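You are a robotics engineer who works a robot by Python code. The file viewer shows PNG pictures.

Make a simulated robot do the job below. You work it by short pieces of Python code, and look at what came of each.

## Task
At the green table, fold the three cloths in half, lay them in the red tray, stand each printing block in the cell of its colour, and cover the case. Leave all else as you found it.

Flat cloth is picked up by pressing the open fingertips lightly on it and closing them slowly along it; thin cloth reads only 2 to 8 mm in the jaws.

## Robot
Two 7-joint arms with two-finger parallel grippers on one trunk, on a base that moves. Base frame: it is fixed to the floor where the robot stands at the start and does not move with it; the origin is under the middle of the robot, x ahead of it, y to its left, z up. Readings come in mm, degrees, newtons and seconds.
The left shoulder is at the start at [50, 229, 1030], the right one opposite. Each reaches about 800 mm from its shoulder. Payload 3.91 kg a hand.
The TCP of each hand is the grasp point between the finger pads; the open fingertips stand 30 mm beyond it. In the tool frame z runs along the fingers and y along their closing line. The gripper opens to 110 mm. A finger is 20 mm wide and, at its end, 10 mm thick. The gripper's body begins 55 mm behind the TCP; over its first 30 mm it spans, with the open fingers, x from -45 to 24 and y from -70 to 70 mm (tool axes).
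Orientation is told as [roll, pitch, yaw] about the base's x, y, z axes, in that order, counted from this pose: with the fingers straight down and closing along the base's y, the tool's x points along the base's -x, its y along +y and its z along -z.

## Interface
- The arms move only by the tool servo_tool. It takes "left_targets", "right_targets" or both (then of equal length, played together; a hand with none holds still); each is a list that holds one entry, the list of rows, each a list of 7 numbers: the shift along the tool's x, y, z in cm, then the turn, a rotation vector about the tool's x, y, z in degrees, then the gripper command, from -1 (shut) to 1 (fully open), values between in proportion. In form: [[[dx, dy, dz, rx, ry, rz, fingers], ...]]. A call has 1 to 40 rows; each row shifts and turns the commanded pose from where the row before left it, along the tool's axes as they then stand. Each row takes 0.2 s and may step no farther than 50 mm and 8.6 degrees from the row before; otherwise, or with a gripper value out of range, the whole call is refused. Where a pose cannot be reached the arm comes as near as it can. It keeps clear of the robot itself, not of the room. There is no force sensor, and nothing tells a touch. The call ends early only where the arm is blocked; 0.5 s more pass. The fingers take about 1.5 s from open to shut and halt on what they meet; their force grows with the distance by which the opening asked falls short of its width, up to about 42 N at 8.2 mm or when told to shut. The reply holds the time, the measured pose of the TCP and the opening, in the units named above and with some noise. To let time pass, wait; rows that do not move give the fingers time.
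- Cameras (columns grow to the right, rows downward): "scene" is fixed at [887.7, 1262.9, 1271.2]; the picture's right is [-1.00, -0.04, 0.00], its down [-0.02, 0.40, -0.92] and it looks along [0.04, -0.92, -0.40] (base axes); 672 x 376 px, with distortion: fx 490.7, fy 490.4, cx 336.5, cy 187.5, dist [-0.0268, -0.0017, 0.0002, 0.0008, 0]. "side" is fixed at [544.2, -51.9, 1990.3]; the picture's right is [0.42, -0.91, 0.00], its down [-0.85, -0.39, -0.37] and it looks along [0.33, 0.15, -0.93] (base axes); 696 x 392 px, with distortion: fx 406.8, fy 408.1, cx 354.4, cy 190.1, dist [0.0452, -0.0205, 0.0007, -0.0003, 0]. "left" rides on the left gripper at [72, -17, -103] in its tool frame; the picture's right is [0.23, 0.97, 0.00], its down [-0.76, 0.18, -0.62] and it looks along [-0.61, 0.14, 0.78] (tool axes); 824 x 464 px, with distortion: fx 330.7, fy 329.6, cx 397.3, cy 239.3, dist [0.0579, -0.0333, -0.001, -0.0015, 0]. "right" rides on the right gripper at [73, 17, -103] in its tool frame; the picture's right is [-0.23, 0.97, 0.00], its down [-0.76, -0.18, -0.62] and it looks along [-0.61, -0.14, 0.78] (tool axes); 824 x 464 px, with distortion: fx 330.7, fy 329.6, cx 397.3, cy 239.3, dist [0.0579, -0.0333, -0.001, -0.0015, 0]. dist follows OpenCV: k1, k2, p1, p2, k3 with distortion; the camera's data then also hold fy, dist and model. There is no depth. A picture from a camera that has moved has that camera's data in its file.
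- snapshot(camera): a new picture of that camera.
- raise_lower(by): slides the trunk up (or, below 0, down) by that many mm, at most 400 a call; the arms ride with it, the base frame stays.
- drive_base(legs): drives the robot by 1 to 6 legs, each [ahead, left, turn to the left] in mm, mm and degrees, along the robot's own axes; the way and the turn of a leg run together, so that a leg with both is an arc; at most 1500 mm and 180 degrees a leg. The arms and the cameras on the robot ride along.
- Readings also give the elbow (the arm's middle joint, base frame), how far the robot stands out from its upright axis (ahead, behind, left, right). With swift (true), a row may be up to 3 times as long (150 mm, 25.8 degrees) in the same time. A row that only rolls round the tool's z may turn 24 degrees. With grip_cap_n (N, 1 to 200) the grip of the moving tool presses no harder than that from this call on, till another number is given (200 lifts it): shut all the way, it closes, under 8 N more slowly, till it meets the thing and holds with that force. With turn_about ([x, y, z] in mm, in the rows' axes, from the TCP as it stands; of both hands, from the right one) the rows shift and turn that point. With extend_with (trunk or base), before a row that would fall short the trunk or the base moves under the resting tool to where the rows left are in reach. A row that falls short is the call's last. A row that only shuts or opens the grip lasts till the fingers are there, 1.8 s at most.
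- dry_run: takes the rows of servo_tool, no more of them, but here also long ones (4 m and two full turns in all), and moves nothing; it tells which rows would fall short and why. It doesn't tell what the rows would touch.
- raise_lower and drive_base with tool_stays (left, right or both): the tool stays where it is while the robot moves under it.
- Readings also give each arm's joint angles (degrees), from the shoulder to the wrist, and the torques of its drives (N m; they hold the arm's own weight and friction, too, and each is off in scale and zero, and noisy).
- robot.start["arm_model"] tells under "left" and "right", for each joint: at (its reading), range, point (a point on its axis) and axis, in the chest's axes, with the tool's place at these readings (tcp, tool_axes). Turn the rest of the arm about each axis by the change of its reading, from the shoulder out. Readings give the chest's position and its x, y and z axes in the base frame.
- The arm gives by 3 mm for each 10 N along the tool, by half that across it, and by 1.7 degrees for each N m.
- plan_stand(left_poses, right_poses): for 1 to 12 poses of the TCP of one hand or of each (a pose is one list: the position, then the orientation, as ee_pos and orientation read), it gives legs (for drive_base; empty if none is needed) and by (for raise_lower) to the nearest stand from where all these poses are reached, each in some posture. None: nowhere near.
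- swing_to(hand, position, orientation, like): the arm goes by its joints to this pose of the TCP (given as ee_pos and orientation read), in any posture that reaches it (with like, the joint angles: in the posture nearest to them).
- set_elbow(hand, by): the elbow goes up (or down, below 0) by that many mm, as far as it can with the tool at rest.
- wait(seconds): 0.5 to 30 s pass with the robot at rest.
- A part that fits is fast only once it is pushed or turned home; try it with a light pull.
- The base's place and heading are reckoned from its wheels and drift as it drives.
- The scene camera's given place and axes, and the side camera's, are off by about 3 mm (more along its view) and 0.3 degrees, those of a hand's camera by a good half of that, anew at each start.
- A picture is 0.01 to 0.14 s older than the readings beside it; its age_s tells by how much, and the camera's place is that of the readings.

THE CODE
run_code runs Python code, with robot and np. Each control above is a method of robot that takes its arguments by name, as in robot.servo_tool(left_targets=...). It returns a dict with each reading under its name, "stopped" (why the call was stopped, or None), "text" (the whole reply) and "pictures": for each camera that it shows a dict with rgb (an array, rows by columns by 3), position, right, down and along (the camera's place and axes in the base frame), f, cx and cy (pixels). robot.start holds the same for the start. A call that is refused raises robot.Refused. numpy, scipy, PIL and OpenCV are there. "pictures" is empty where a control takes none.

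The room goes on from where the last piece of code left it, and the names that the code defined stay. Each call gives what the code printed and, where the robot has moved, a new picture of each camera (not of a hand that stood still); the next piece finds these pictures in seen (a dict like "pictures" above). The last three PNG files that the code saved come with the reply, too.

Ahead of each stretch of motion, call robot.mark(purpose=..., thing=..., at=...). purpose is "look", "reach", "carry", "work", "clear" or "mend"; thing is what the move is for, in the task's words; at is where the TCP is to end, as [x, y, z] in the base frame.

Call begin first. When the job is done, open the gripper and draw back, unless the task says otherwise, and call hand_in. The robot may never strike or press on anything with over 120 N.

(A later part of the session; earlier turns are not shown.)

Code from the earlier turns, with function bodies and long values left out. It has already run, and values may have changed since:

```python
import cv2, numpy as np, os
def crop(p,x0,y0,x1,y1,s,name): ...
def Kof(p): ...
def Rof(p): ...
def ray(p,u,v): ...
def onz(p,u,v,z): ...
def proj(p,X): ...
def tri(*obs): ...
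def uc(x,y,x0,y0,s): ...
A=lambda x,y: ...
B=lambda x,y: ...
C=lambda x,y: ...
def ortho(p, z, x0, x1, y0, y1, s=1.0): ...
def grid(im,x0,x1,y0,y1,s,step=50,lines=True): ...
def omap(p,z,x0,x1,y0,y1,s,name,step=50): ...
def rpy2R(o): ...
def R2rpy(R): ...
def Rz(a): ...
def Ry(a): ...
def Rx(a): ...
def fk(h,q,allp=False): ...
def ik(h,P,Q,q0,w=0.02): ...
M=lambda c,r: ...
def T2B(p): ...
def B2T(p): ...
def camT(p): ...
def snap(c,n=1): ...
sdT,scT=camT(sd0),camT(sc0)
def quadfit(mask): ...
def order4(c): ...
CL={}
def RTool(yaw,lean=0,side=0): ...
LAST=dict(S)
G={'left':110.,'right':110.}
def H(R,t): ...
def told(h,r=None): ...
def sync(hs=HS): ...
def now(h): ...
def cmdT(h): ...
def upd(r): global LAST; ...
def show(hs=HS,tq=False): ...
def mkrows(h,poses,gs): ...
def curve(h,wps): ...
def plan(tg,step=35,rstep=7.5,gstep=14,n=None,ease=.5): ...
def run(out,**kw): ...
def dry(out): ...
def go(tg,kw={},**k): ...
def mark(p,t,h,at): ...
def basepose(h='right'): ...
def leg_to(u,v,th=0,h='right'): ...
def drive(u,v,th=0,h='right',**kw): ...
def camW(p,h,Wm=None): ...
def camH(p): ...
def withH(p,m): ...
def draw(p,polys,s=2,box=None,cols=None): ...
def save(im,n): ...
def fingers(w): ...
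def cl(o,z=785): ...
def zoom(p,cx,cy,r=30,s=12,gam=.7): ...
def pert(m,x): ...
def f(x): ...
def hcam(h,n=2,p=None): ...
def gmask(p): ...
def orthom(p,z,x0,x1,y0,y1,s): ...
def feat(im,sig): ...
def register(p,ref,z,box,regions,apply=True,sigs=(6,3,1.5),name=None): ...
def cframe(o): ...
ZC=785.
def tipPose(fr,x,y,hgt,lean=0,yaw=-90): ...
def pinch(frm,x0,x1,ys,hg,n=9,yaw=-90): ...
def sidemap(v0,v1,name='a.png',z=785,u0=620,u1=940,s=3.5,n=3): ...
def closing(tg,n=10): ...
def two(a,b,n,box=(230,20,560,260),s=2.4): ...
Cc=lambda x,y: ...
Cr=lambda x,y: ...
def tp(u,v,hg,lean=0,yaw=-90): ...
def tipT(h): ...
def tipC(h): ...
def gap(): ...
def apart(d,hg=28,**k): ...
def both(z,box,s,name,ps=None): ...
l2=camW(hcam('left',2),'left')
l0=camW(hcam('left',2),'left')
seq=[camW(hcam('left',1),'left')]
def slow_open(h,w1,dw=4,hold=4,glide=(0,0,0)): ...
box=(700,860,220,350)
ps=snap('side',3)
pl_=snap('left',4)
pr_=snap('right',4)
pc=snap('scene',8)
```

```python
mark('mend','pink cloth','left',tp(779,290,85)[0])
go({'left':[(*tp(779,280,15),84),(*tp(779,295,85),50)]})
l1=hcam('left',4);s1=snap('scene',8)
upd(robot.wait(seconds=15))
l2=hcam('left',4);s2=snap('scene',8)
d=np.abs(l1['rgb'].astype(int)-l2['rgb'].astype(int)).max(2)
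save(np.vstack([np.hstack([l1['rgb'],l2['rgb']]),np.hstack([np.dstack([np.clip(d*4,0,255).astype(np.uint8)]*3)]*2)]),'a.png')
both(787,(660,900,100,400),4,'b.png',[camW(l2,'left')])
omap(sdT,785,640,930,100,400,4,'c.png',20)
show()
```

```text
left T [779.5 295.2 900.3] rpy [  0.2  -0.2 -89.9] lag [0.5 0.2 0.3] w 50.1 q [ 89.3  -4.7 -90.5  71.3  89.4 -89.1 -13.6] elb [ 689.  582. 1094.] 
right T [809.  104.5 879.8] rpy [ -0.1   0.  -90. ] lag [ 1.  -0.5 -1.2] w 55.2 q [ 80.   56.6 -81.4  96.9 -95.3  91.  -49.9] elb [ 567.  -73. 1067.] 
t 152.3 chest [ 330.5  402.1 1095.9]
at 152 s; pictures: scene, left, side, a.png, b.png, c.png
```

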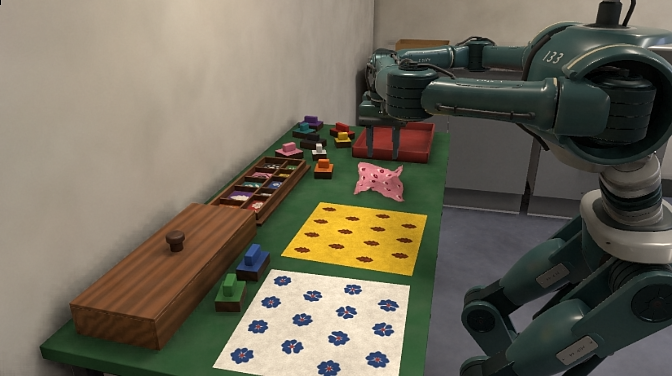

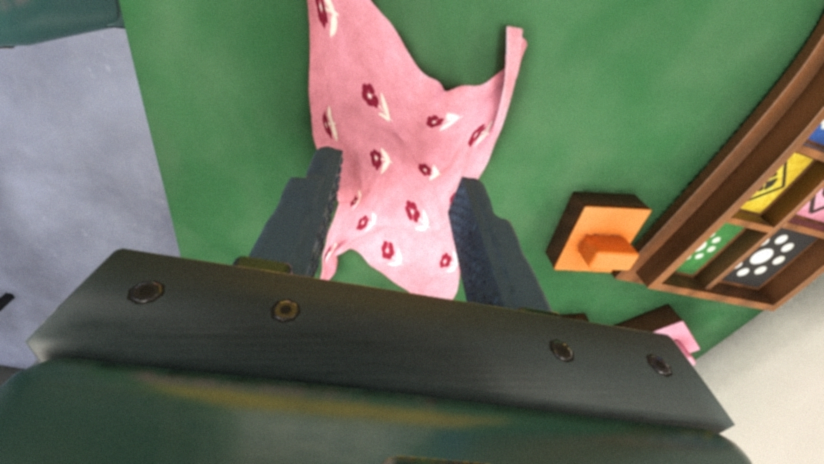

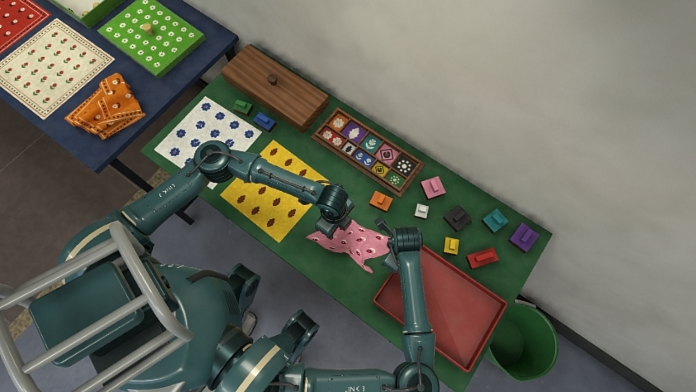

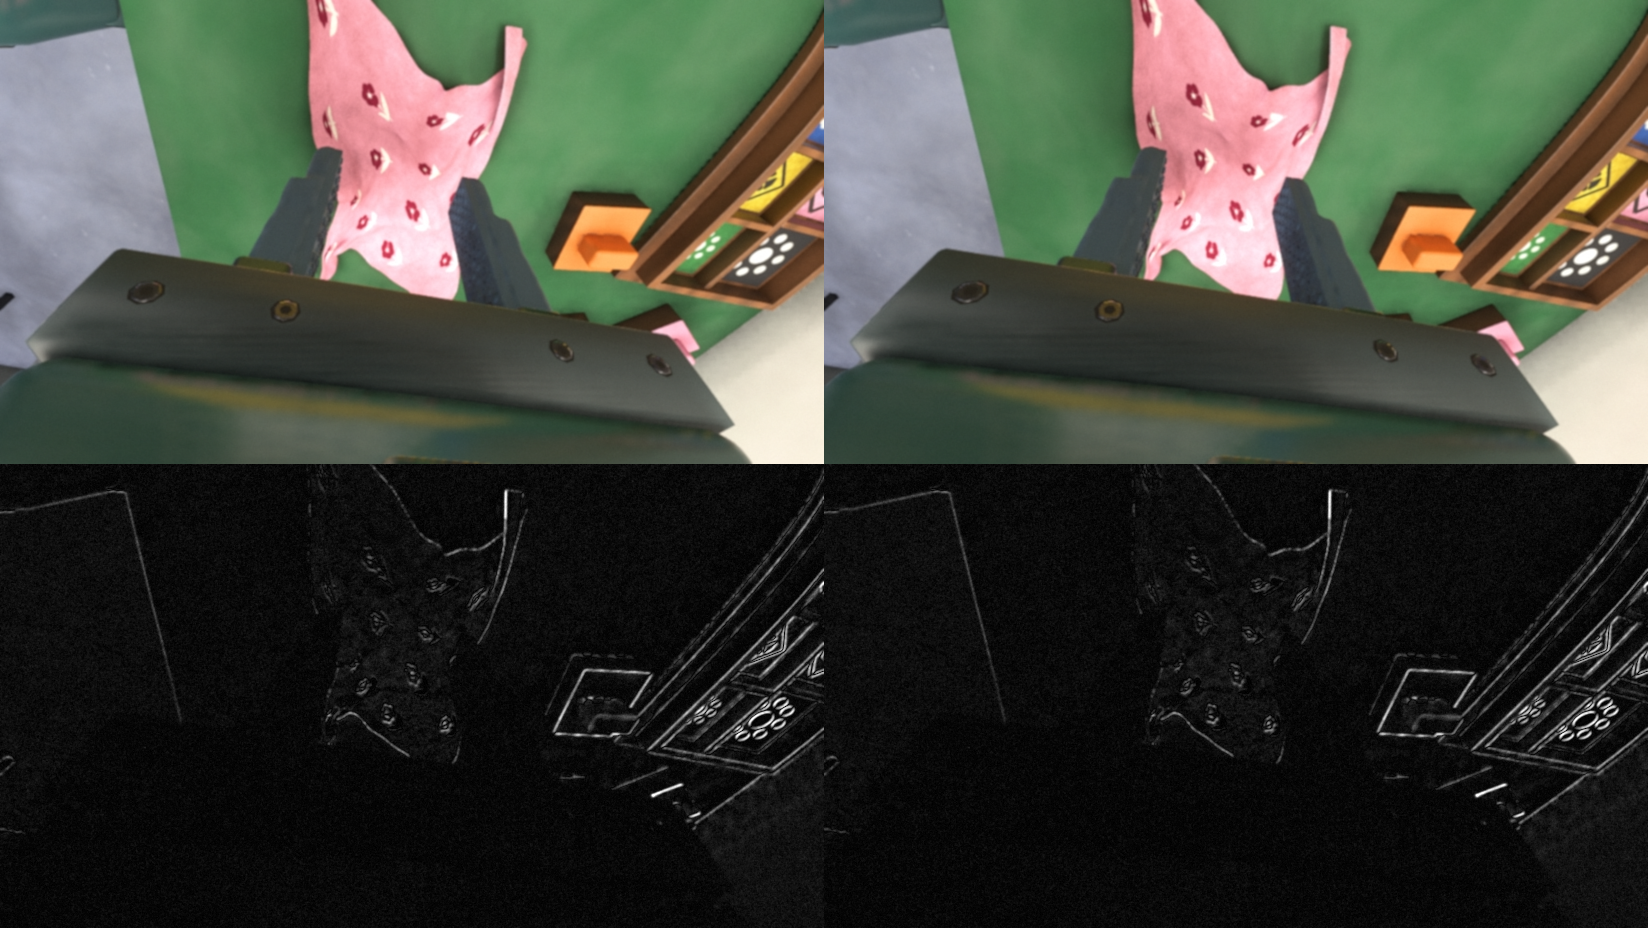

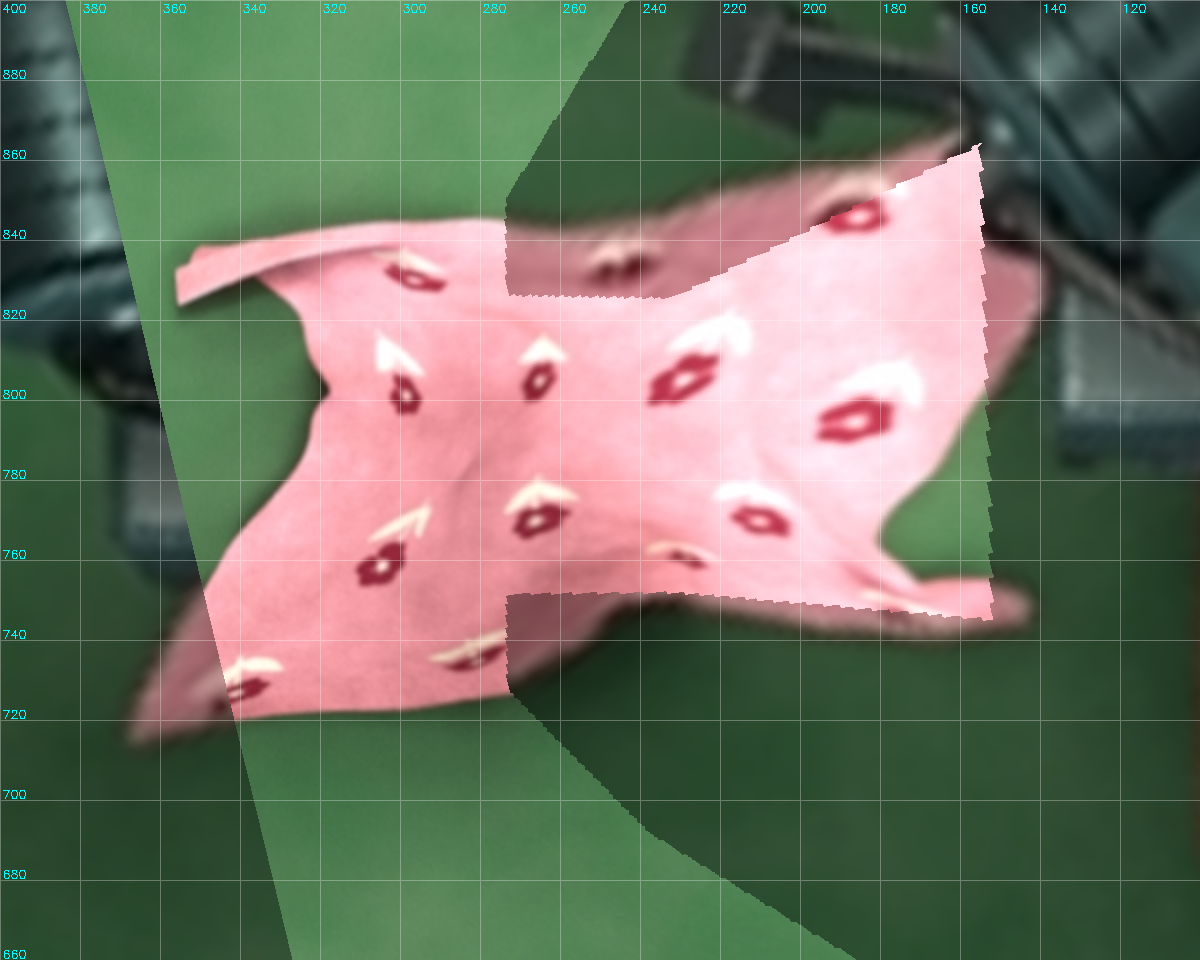

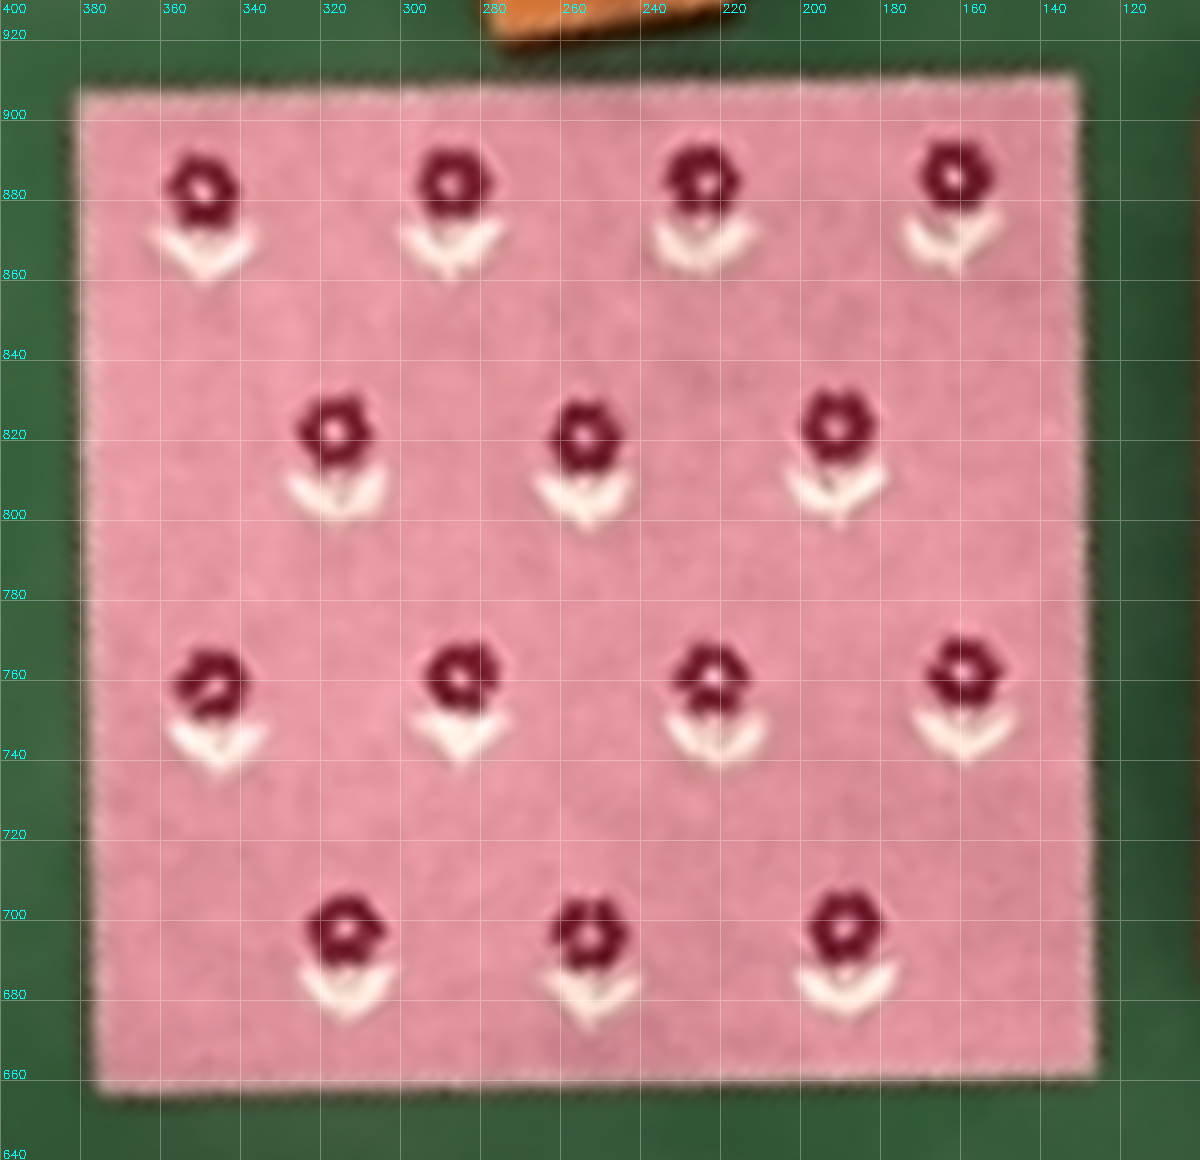

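```python
FY=cframe(CL['yellow']);print(FY,ZC,CL.keys())
def yp(x,y,hg,lean=0,fr=None): return tipPose(fr or FY,x,y,hg,lean,-90)
mark('reach','yellow cloth','left',yp(0,90,2)[0])
pl=plan({'left':[(*tp(783,480,85),56),(*yp(0,90,45),60)],'right':[(*tp(797,285,80),58),(*yp(0,-90,45),60)]},step=42)
dry(pl);run(pl);show()
pL,pR=hcam('left',3),hcam('right',3)
for p in (pL,pR): register(p,sdT,785,(600,950,380,1000),[(640,918,405,985)],apply=False)
both(785,(630,930,380,760),3.5,'a.png',[camW(pL,'left'),camW(pR,'right')])
```

```text
(array([783.6, 543.6]), -1.891213059425354) 785.0 dict_keys(['pink', 'yellow', 'white'])
10 rows: every row is in reach
left T [787.1 634.4 860.1] rpy [ -0.2  -0.1 -91.9] lag [0.5 0.9 0.1] w 60.0 q [ 84.4  51.6 -91.6 103.5  85.4 -85.1 -39.5] elb [ 590.  859. 1078.] 
right T [781.3 453.3 859.1] rpy [ -0.1  -0.1 -91.7] lag [ 0.6 -0.3 -0.9] w 59.1 q [  80.1    4.9  -85.9   80.6 -100.1   91.7  -12.8] elb [ 688.  168. 1045.] 
t 155.2 chest [ 330.4  402.5 1096.7]
left shift [ 0.6 -0.2 -1.1] turn -0.11 rms 16.3 n 9916
right shift [-0.2  0.4 -0.3] turn 0.4 rms 24.8 n 8600
at 155 s; pictures: scene, right, left, side, a.png
```

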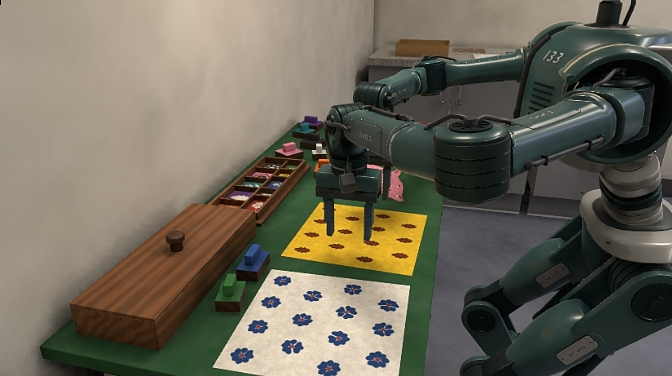

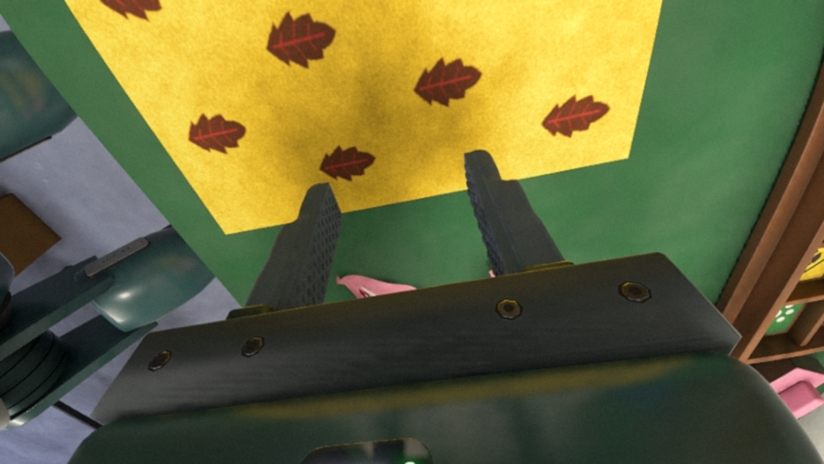

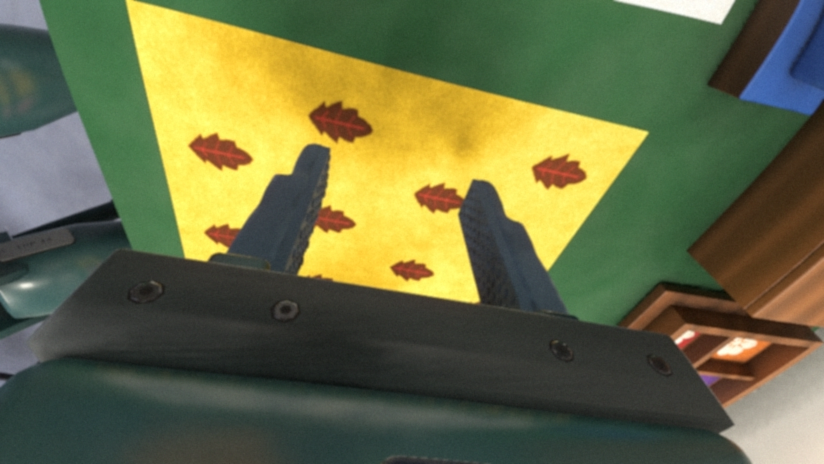

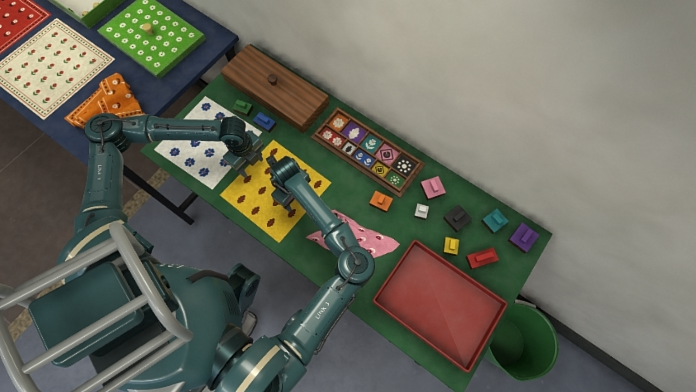

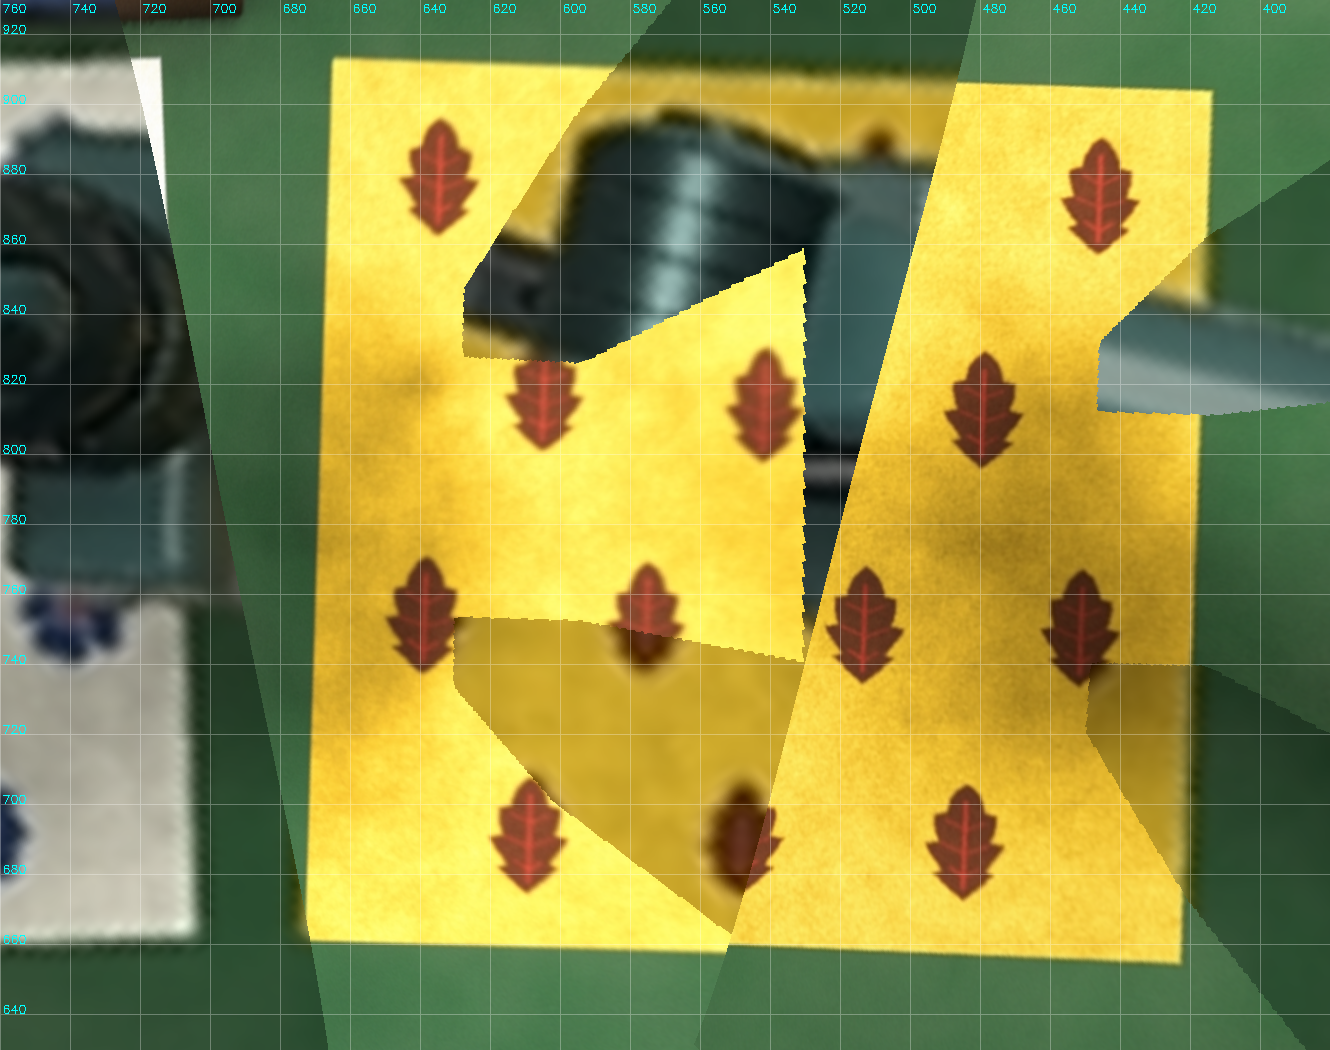

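```python
go({'left':[(*yp(0,90,8),60),(*yp(0,90,0.5),60)],'right':[(*yp(0,-90,8),60),(*yp(0,-90,0),60)]},step=14);show(tq=True)
pL,pR=hcam('left',3),hcam('right',3)
save(np.vstack([cv2.resize(p['rgb'][:330,120:700],None,fx=2,fy=2,interpolation=cv2.INTER_CUBIC) for p in (pL,pR)]),'a.png')
```

```text
left T [787.5 634.6 818.6] rpy [  0.1   0.  -91.9] lag [0.9 1.1 3.1] w 60.0 q [ 79.8  50.7 -93.1 101.6  81.3 -80.5 -39.8] elb [ 591.  856. 1061.] ('tq', [10.95, 0.33, 4.0, 1.19, 0.03, -0.01, 0.21])
right T [780.8 452.8 816.5] rpy [  0.   -0.2 -91.7] lag [ 0.2 -0.8  1.5] w 59.1 q [  76.4    4.5  -88.9   78.7 -103.3   87.6  -13.7] elb [ 683.  170. 1025.] ('tq', [9.35, -2.58, 4.01, 1.2, 0.04, -0.12, 0.13])
t 156.3 chest [ 329.3  402.2 1096.9]
at 156 s; pictures: scene, right, left, side, a.png
```

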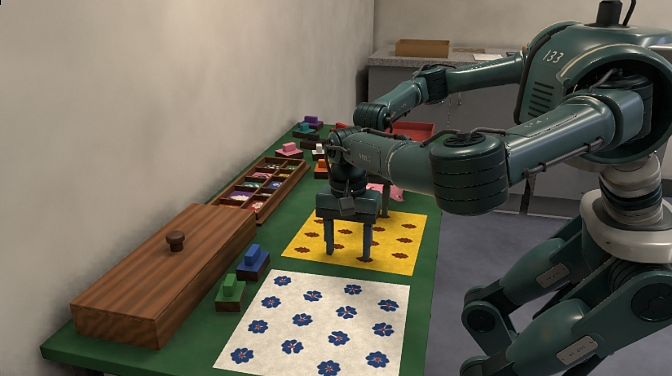

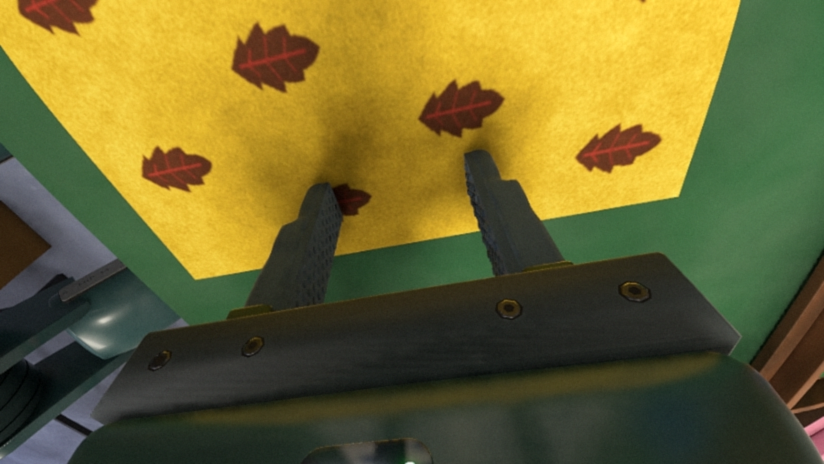

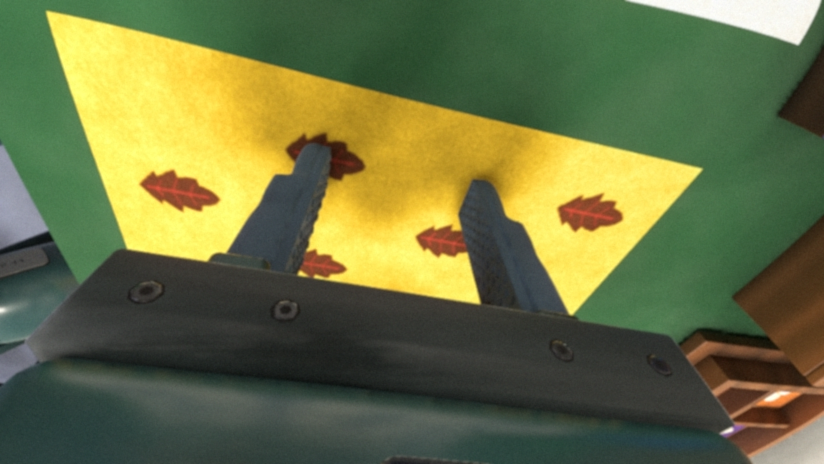

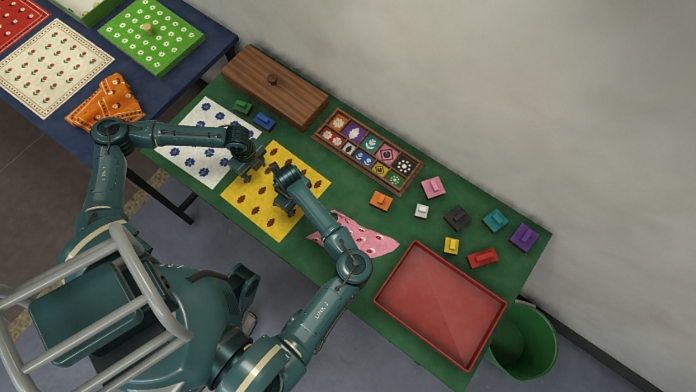

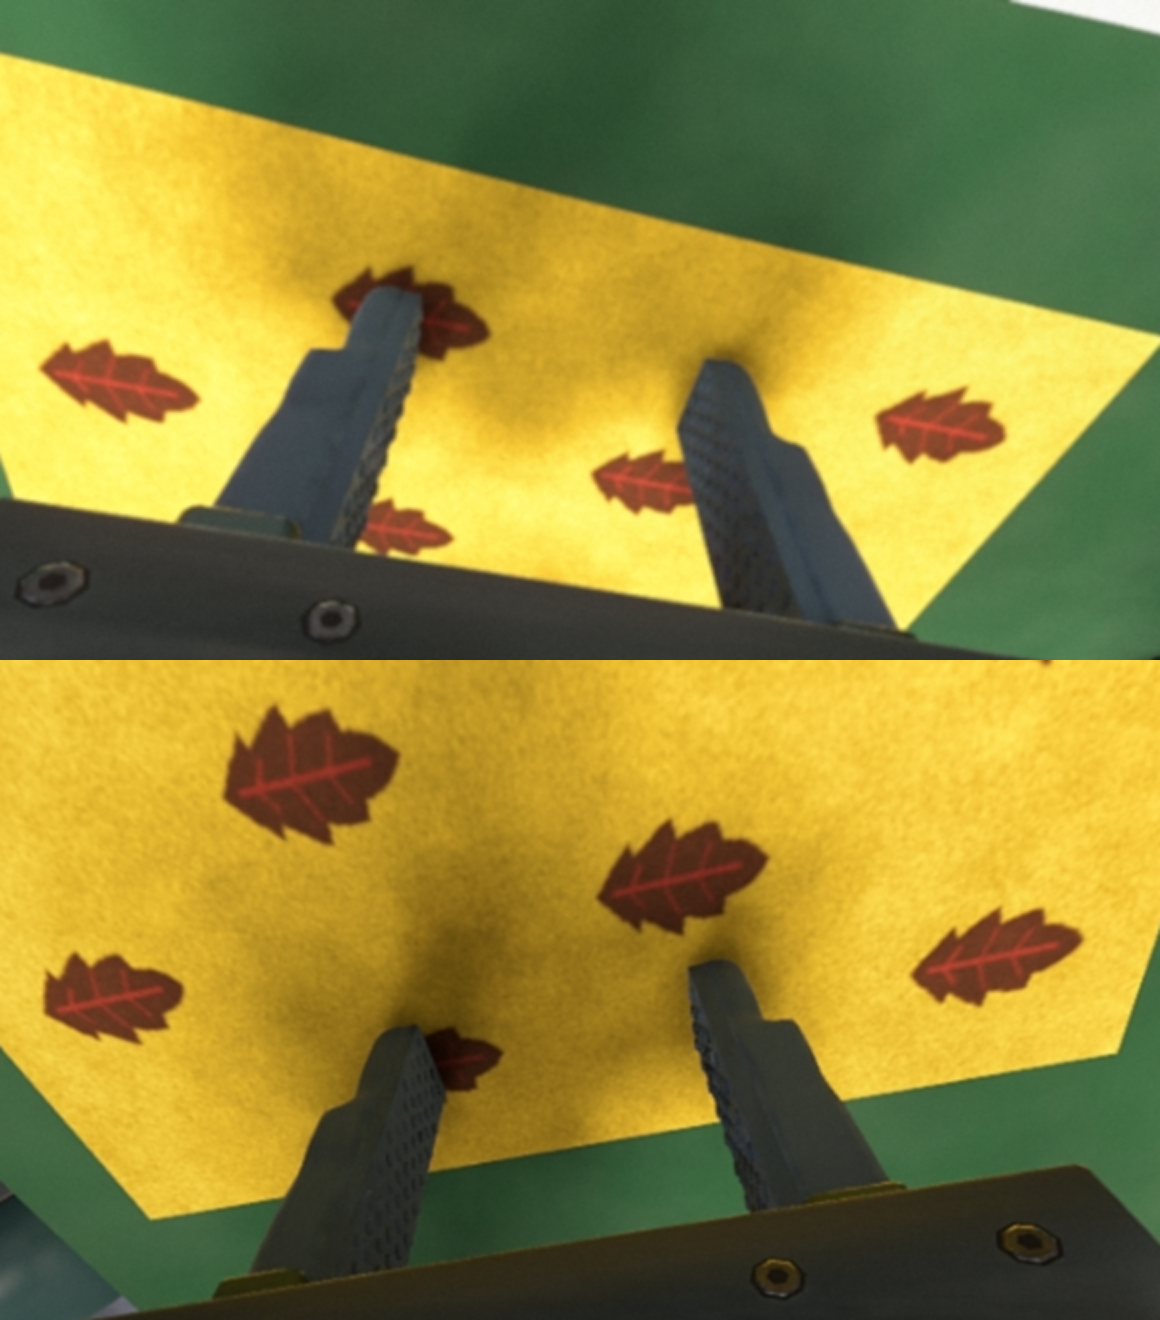

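```python
def squeeze(tg,w1,n):
    out={}
    for h,(p1,R1) in tg.items():
        c=cmdT(h);ts=np.arange(1,n+1)/n
        rows,end=mkrows(h,[H(R1,c[:3,3]+(p1-c[:3,3])*t+np.array([0,0,.02*(-1)**i])) for i,t in enumerate(ts)],G[h]+(w1-G[h])*ts);out[h]=(rows,end,w1)
    return run(out)
def look2(name='a.png',n=3):
    global pL,pR
    pL,pR=hcam('left',n),hcam('right',n)
    save(np.vstack([cv2.resize(p['rgb'][:330,20:780],None,fx=2,fy=2,interpolation=cv2.INTER_CUBIC) for p in (pL,pR)]),name)
mark('work','yellow cloth','left',yp(0,90,1)[0])
squeeze({'left':yp(0,90,0.5),'right':yp(0,-90,-0.3)},36,6);show()
look2()
both(785,(630,930,380,760),3.5,'b.png',[camW(pL,'left'),camW(pR,'right')])
crop(snap('scene',6),260,170,450,300,7,'c.png')
```

```text
left T [788.4 634.4 818.3] rpy [  0.3   0.  -92. ] lag [1.9 0.9 2.8] w 35.2 q [ 79.7  50.6 -93.  101.6  81.1 -80.5 -39.8] elb [ 591.  855. 1060.] 
right T [780.2 453.4 816.5] rpy [  0.   -0.2 -91.6] lag [-0.4 -0.2  1.8] w 36.1 q [  76.5    4.5  -88.9   78.9 -103.3   87.6  -13.5] elb [ 683.  170. 1025.] 
t 158.5 chest [ 329.8  402.4 1096.7]
at 158 s; pictures: scene, right, left, side, a.png, b.png, c.png
```

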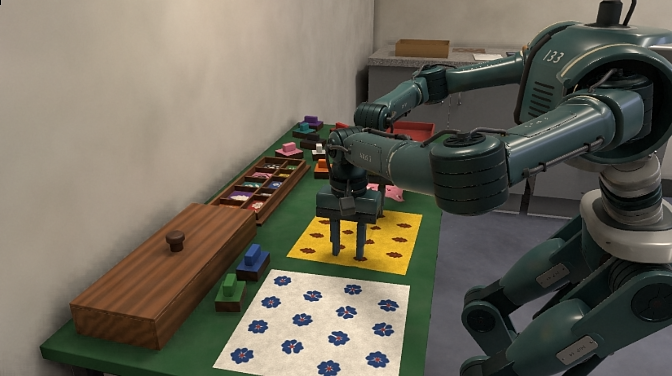

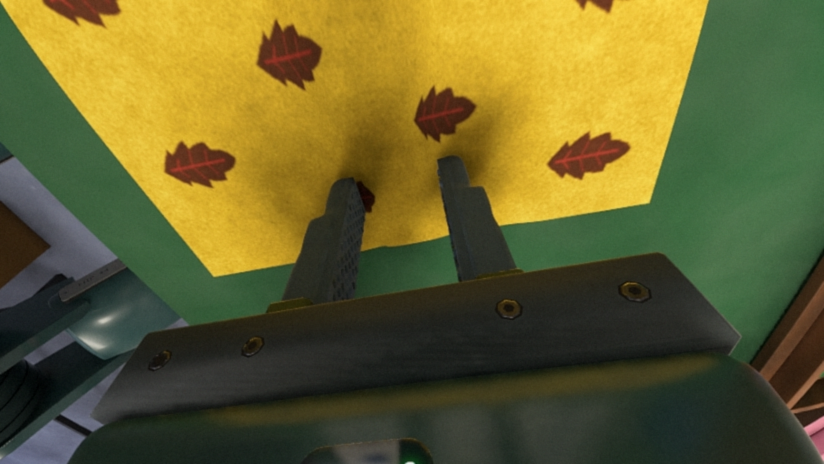

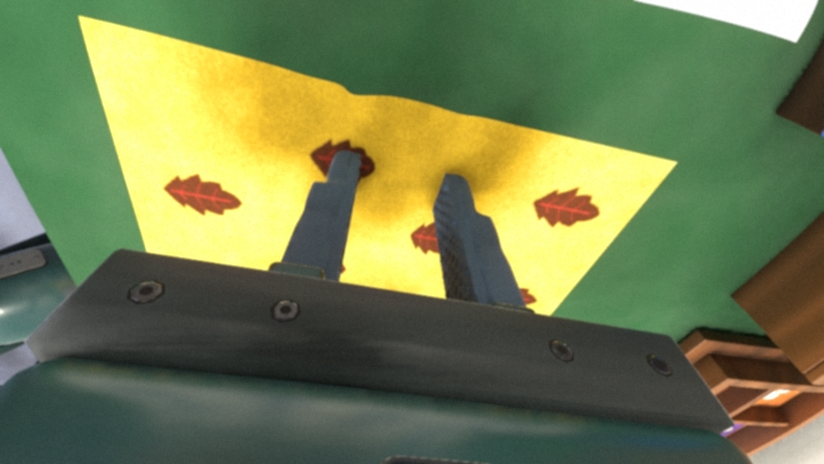

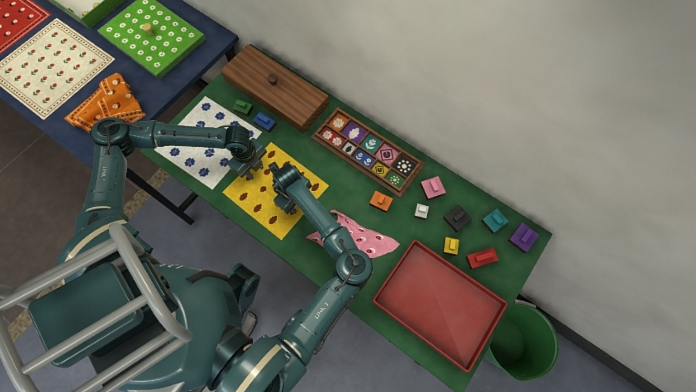

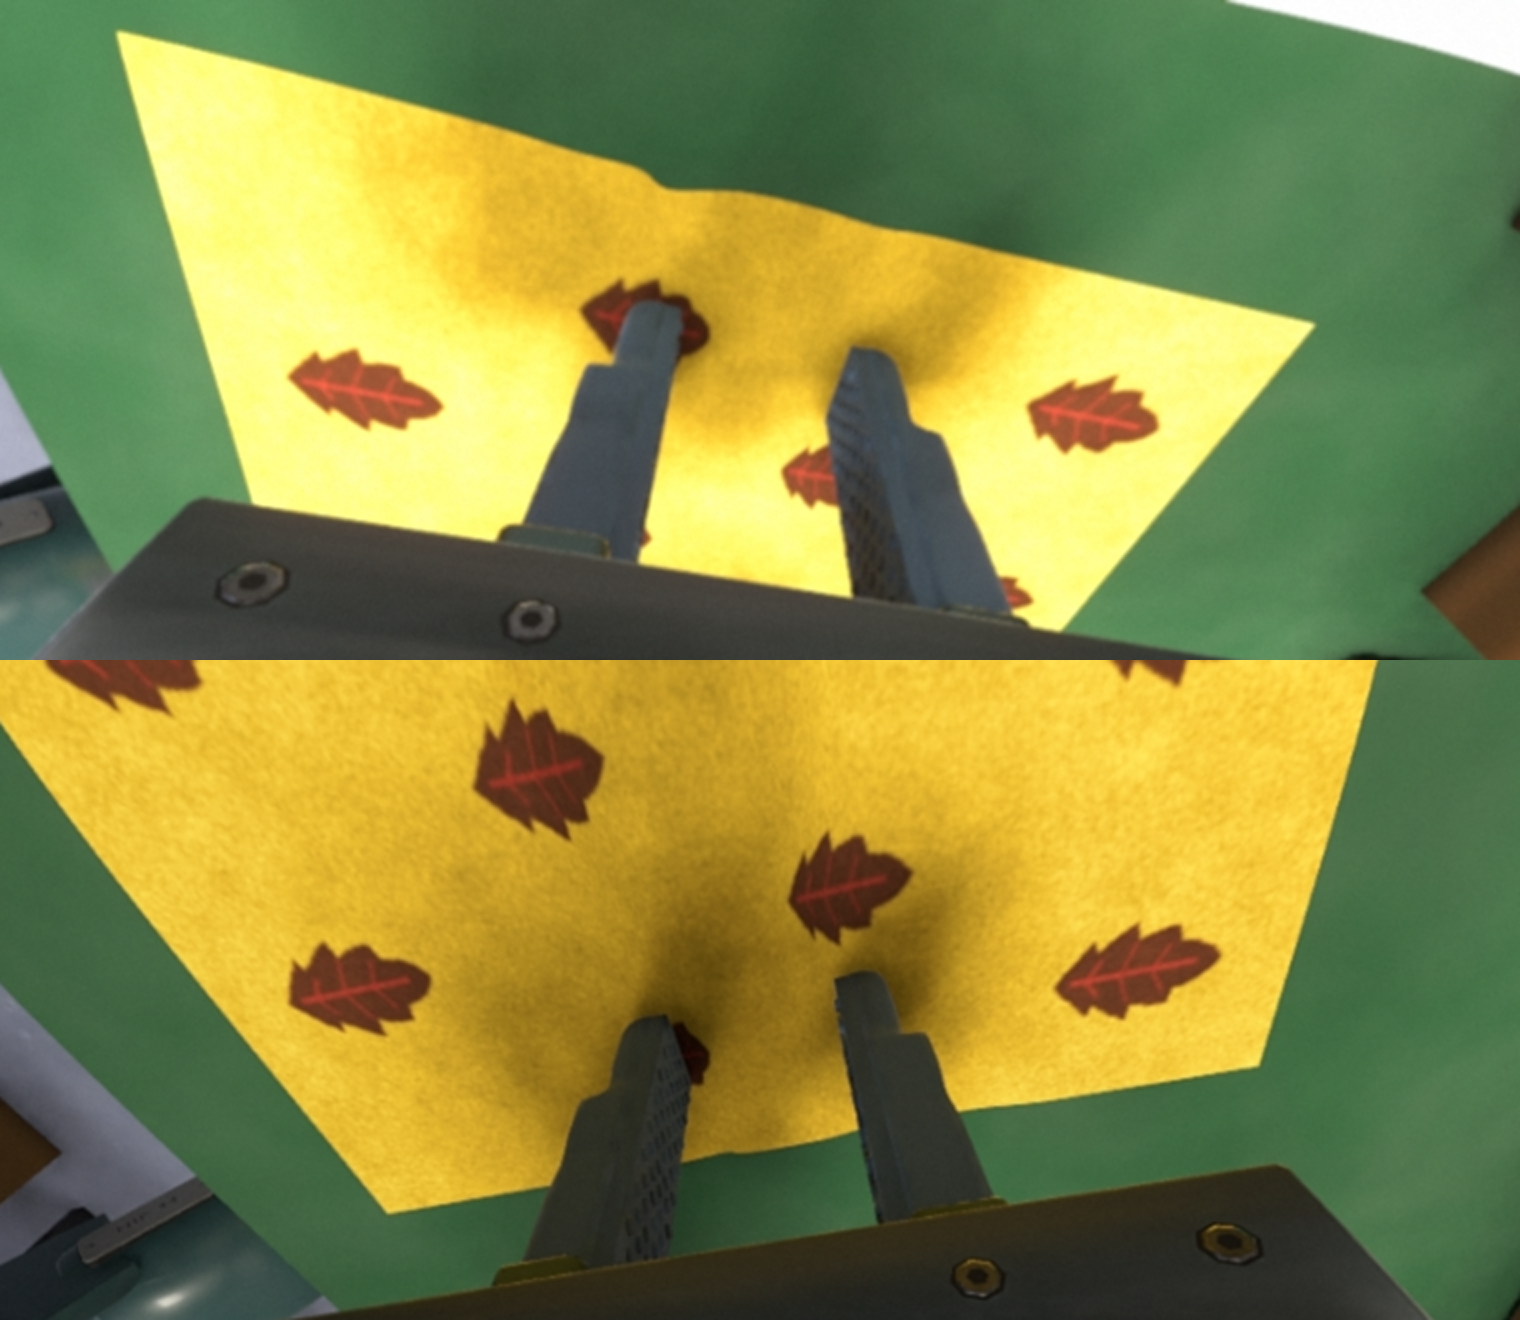

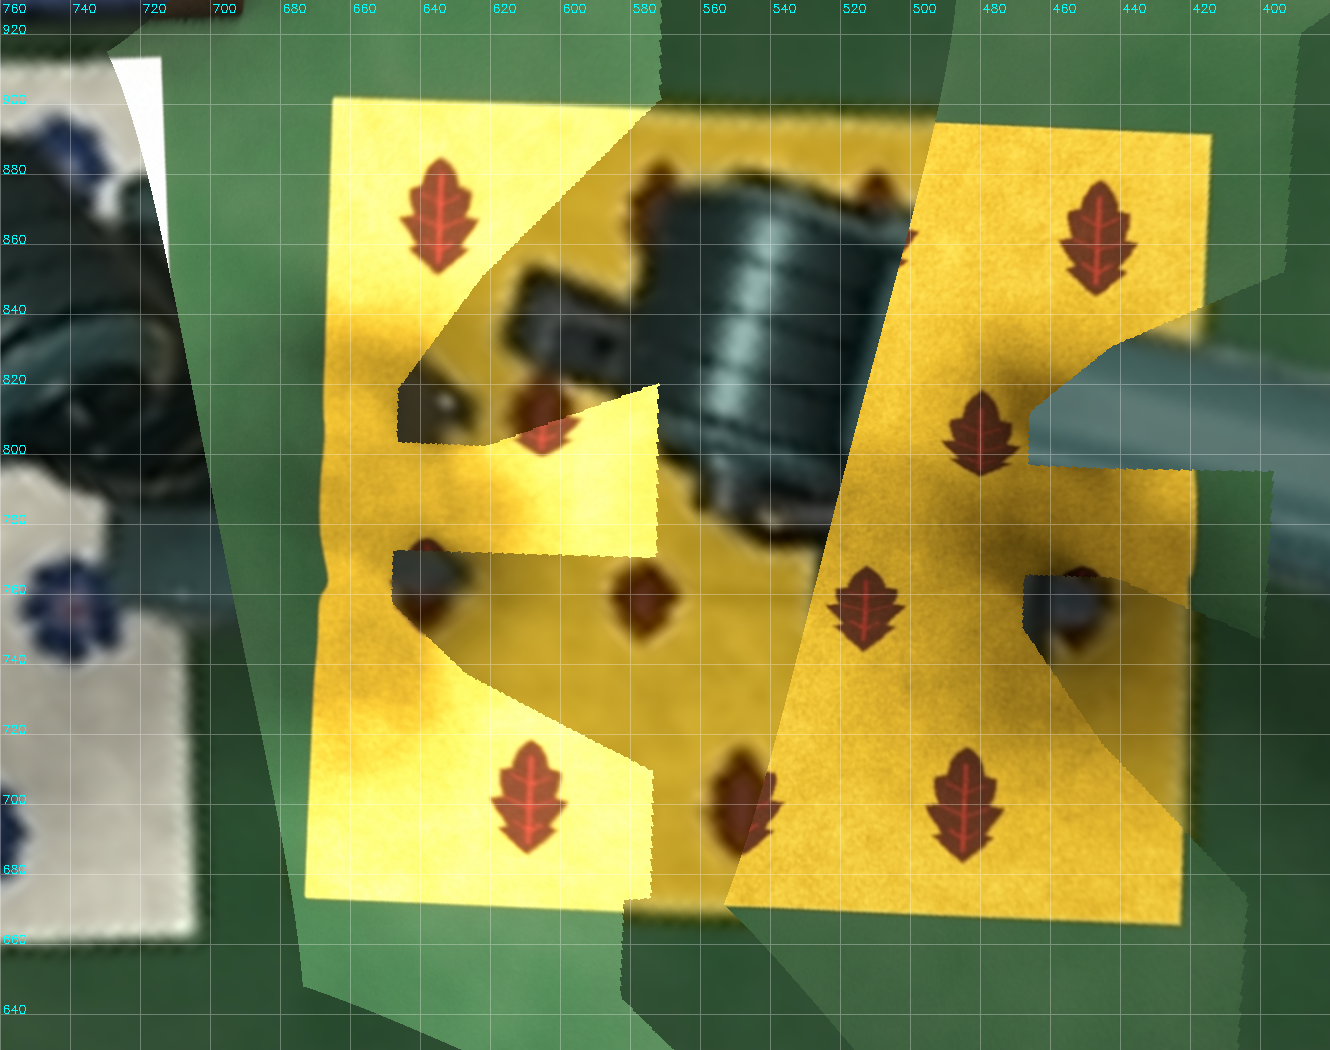

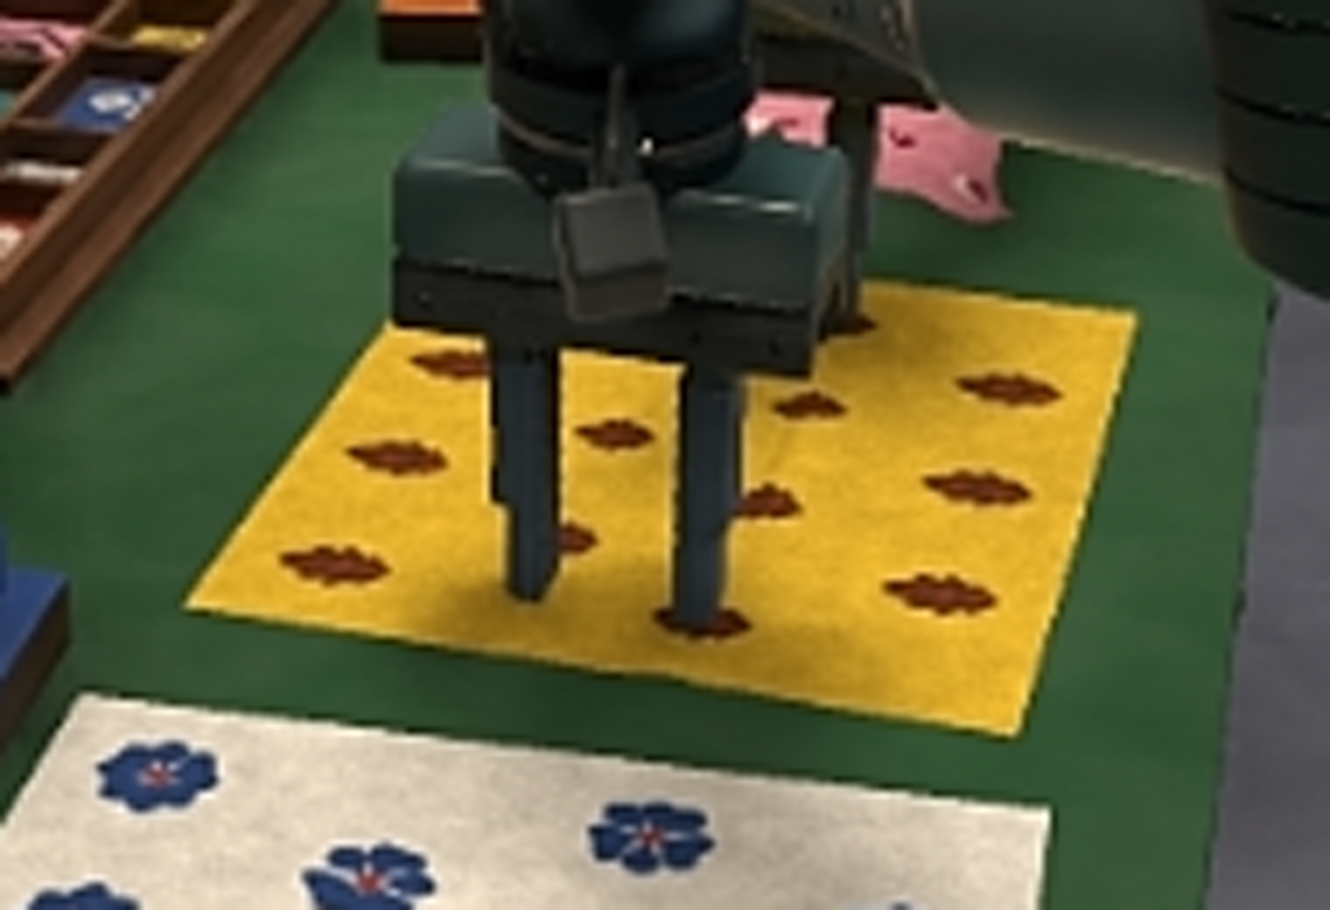

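```python
HIST=[(pL,pR)]
squeeze({'left':yp(0,90,0.5),'right':yp(0,-90,-0.3)},18,5);show()
look2();HIST.append((pL,pR))
both(785,(630,930,380,760),3.5,'b.png',[camW(pL,'left'),camW(pR,'right')])
crop(snap('scene',6),260,170,450,300,7,'c.png')
```

```text
left T [787.9 634.3 818.3] rpy [  0.3   0.1 -92.1] lag [1.4 0.8 2.7] w 18.2 q [ 79.7  50.6 -93.  101.7  81.1 -80.6 -39.8] elb [ 591.  855. 1060.] 
right T [780.2 453.5 816.5] rpy [  0.    0.  -91.7] lag [-0.4 -0.1  1.8] w 18.2 q [  76.4    4.5  -88.9   78.9 -103.3   87.5  -13.5] elb [ 683.  170. 1024.] 
t 160.4 chest [ 329.6  402.1 1096.6]
at 160 s; pictures: scene, right, left, side, a.png, b.png, c.png
```

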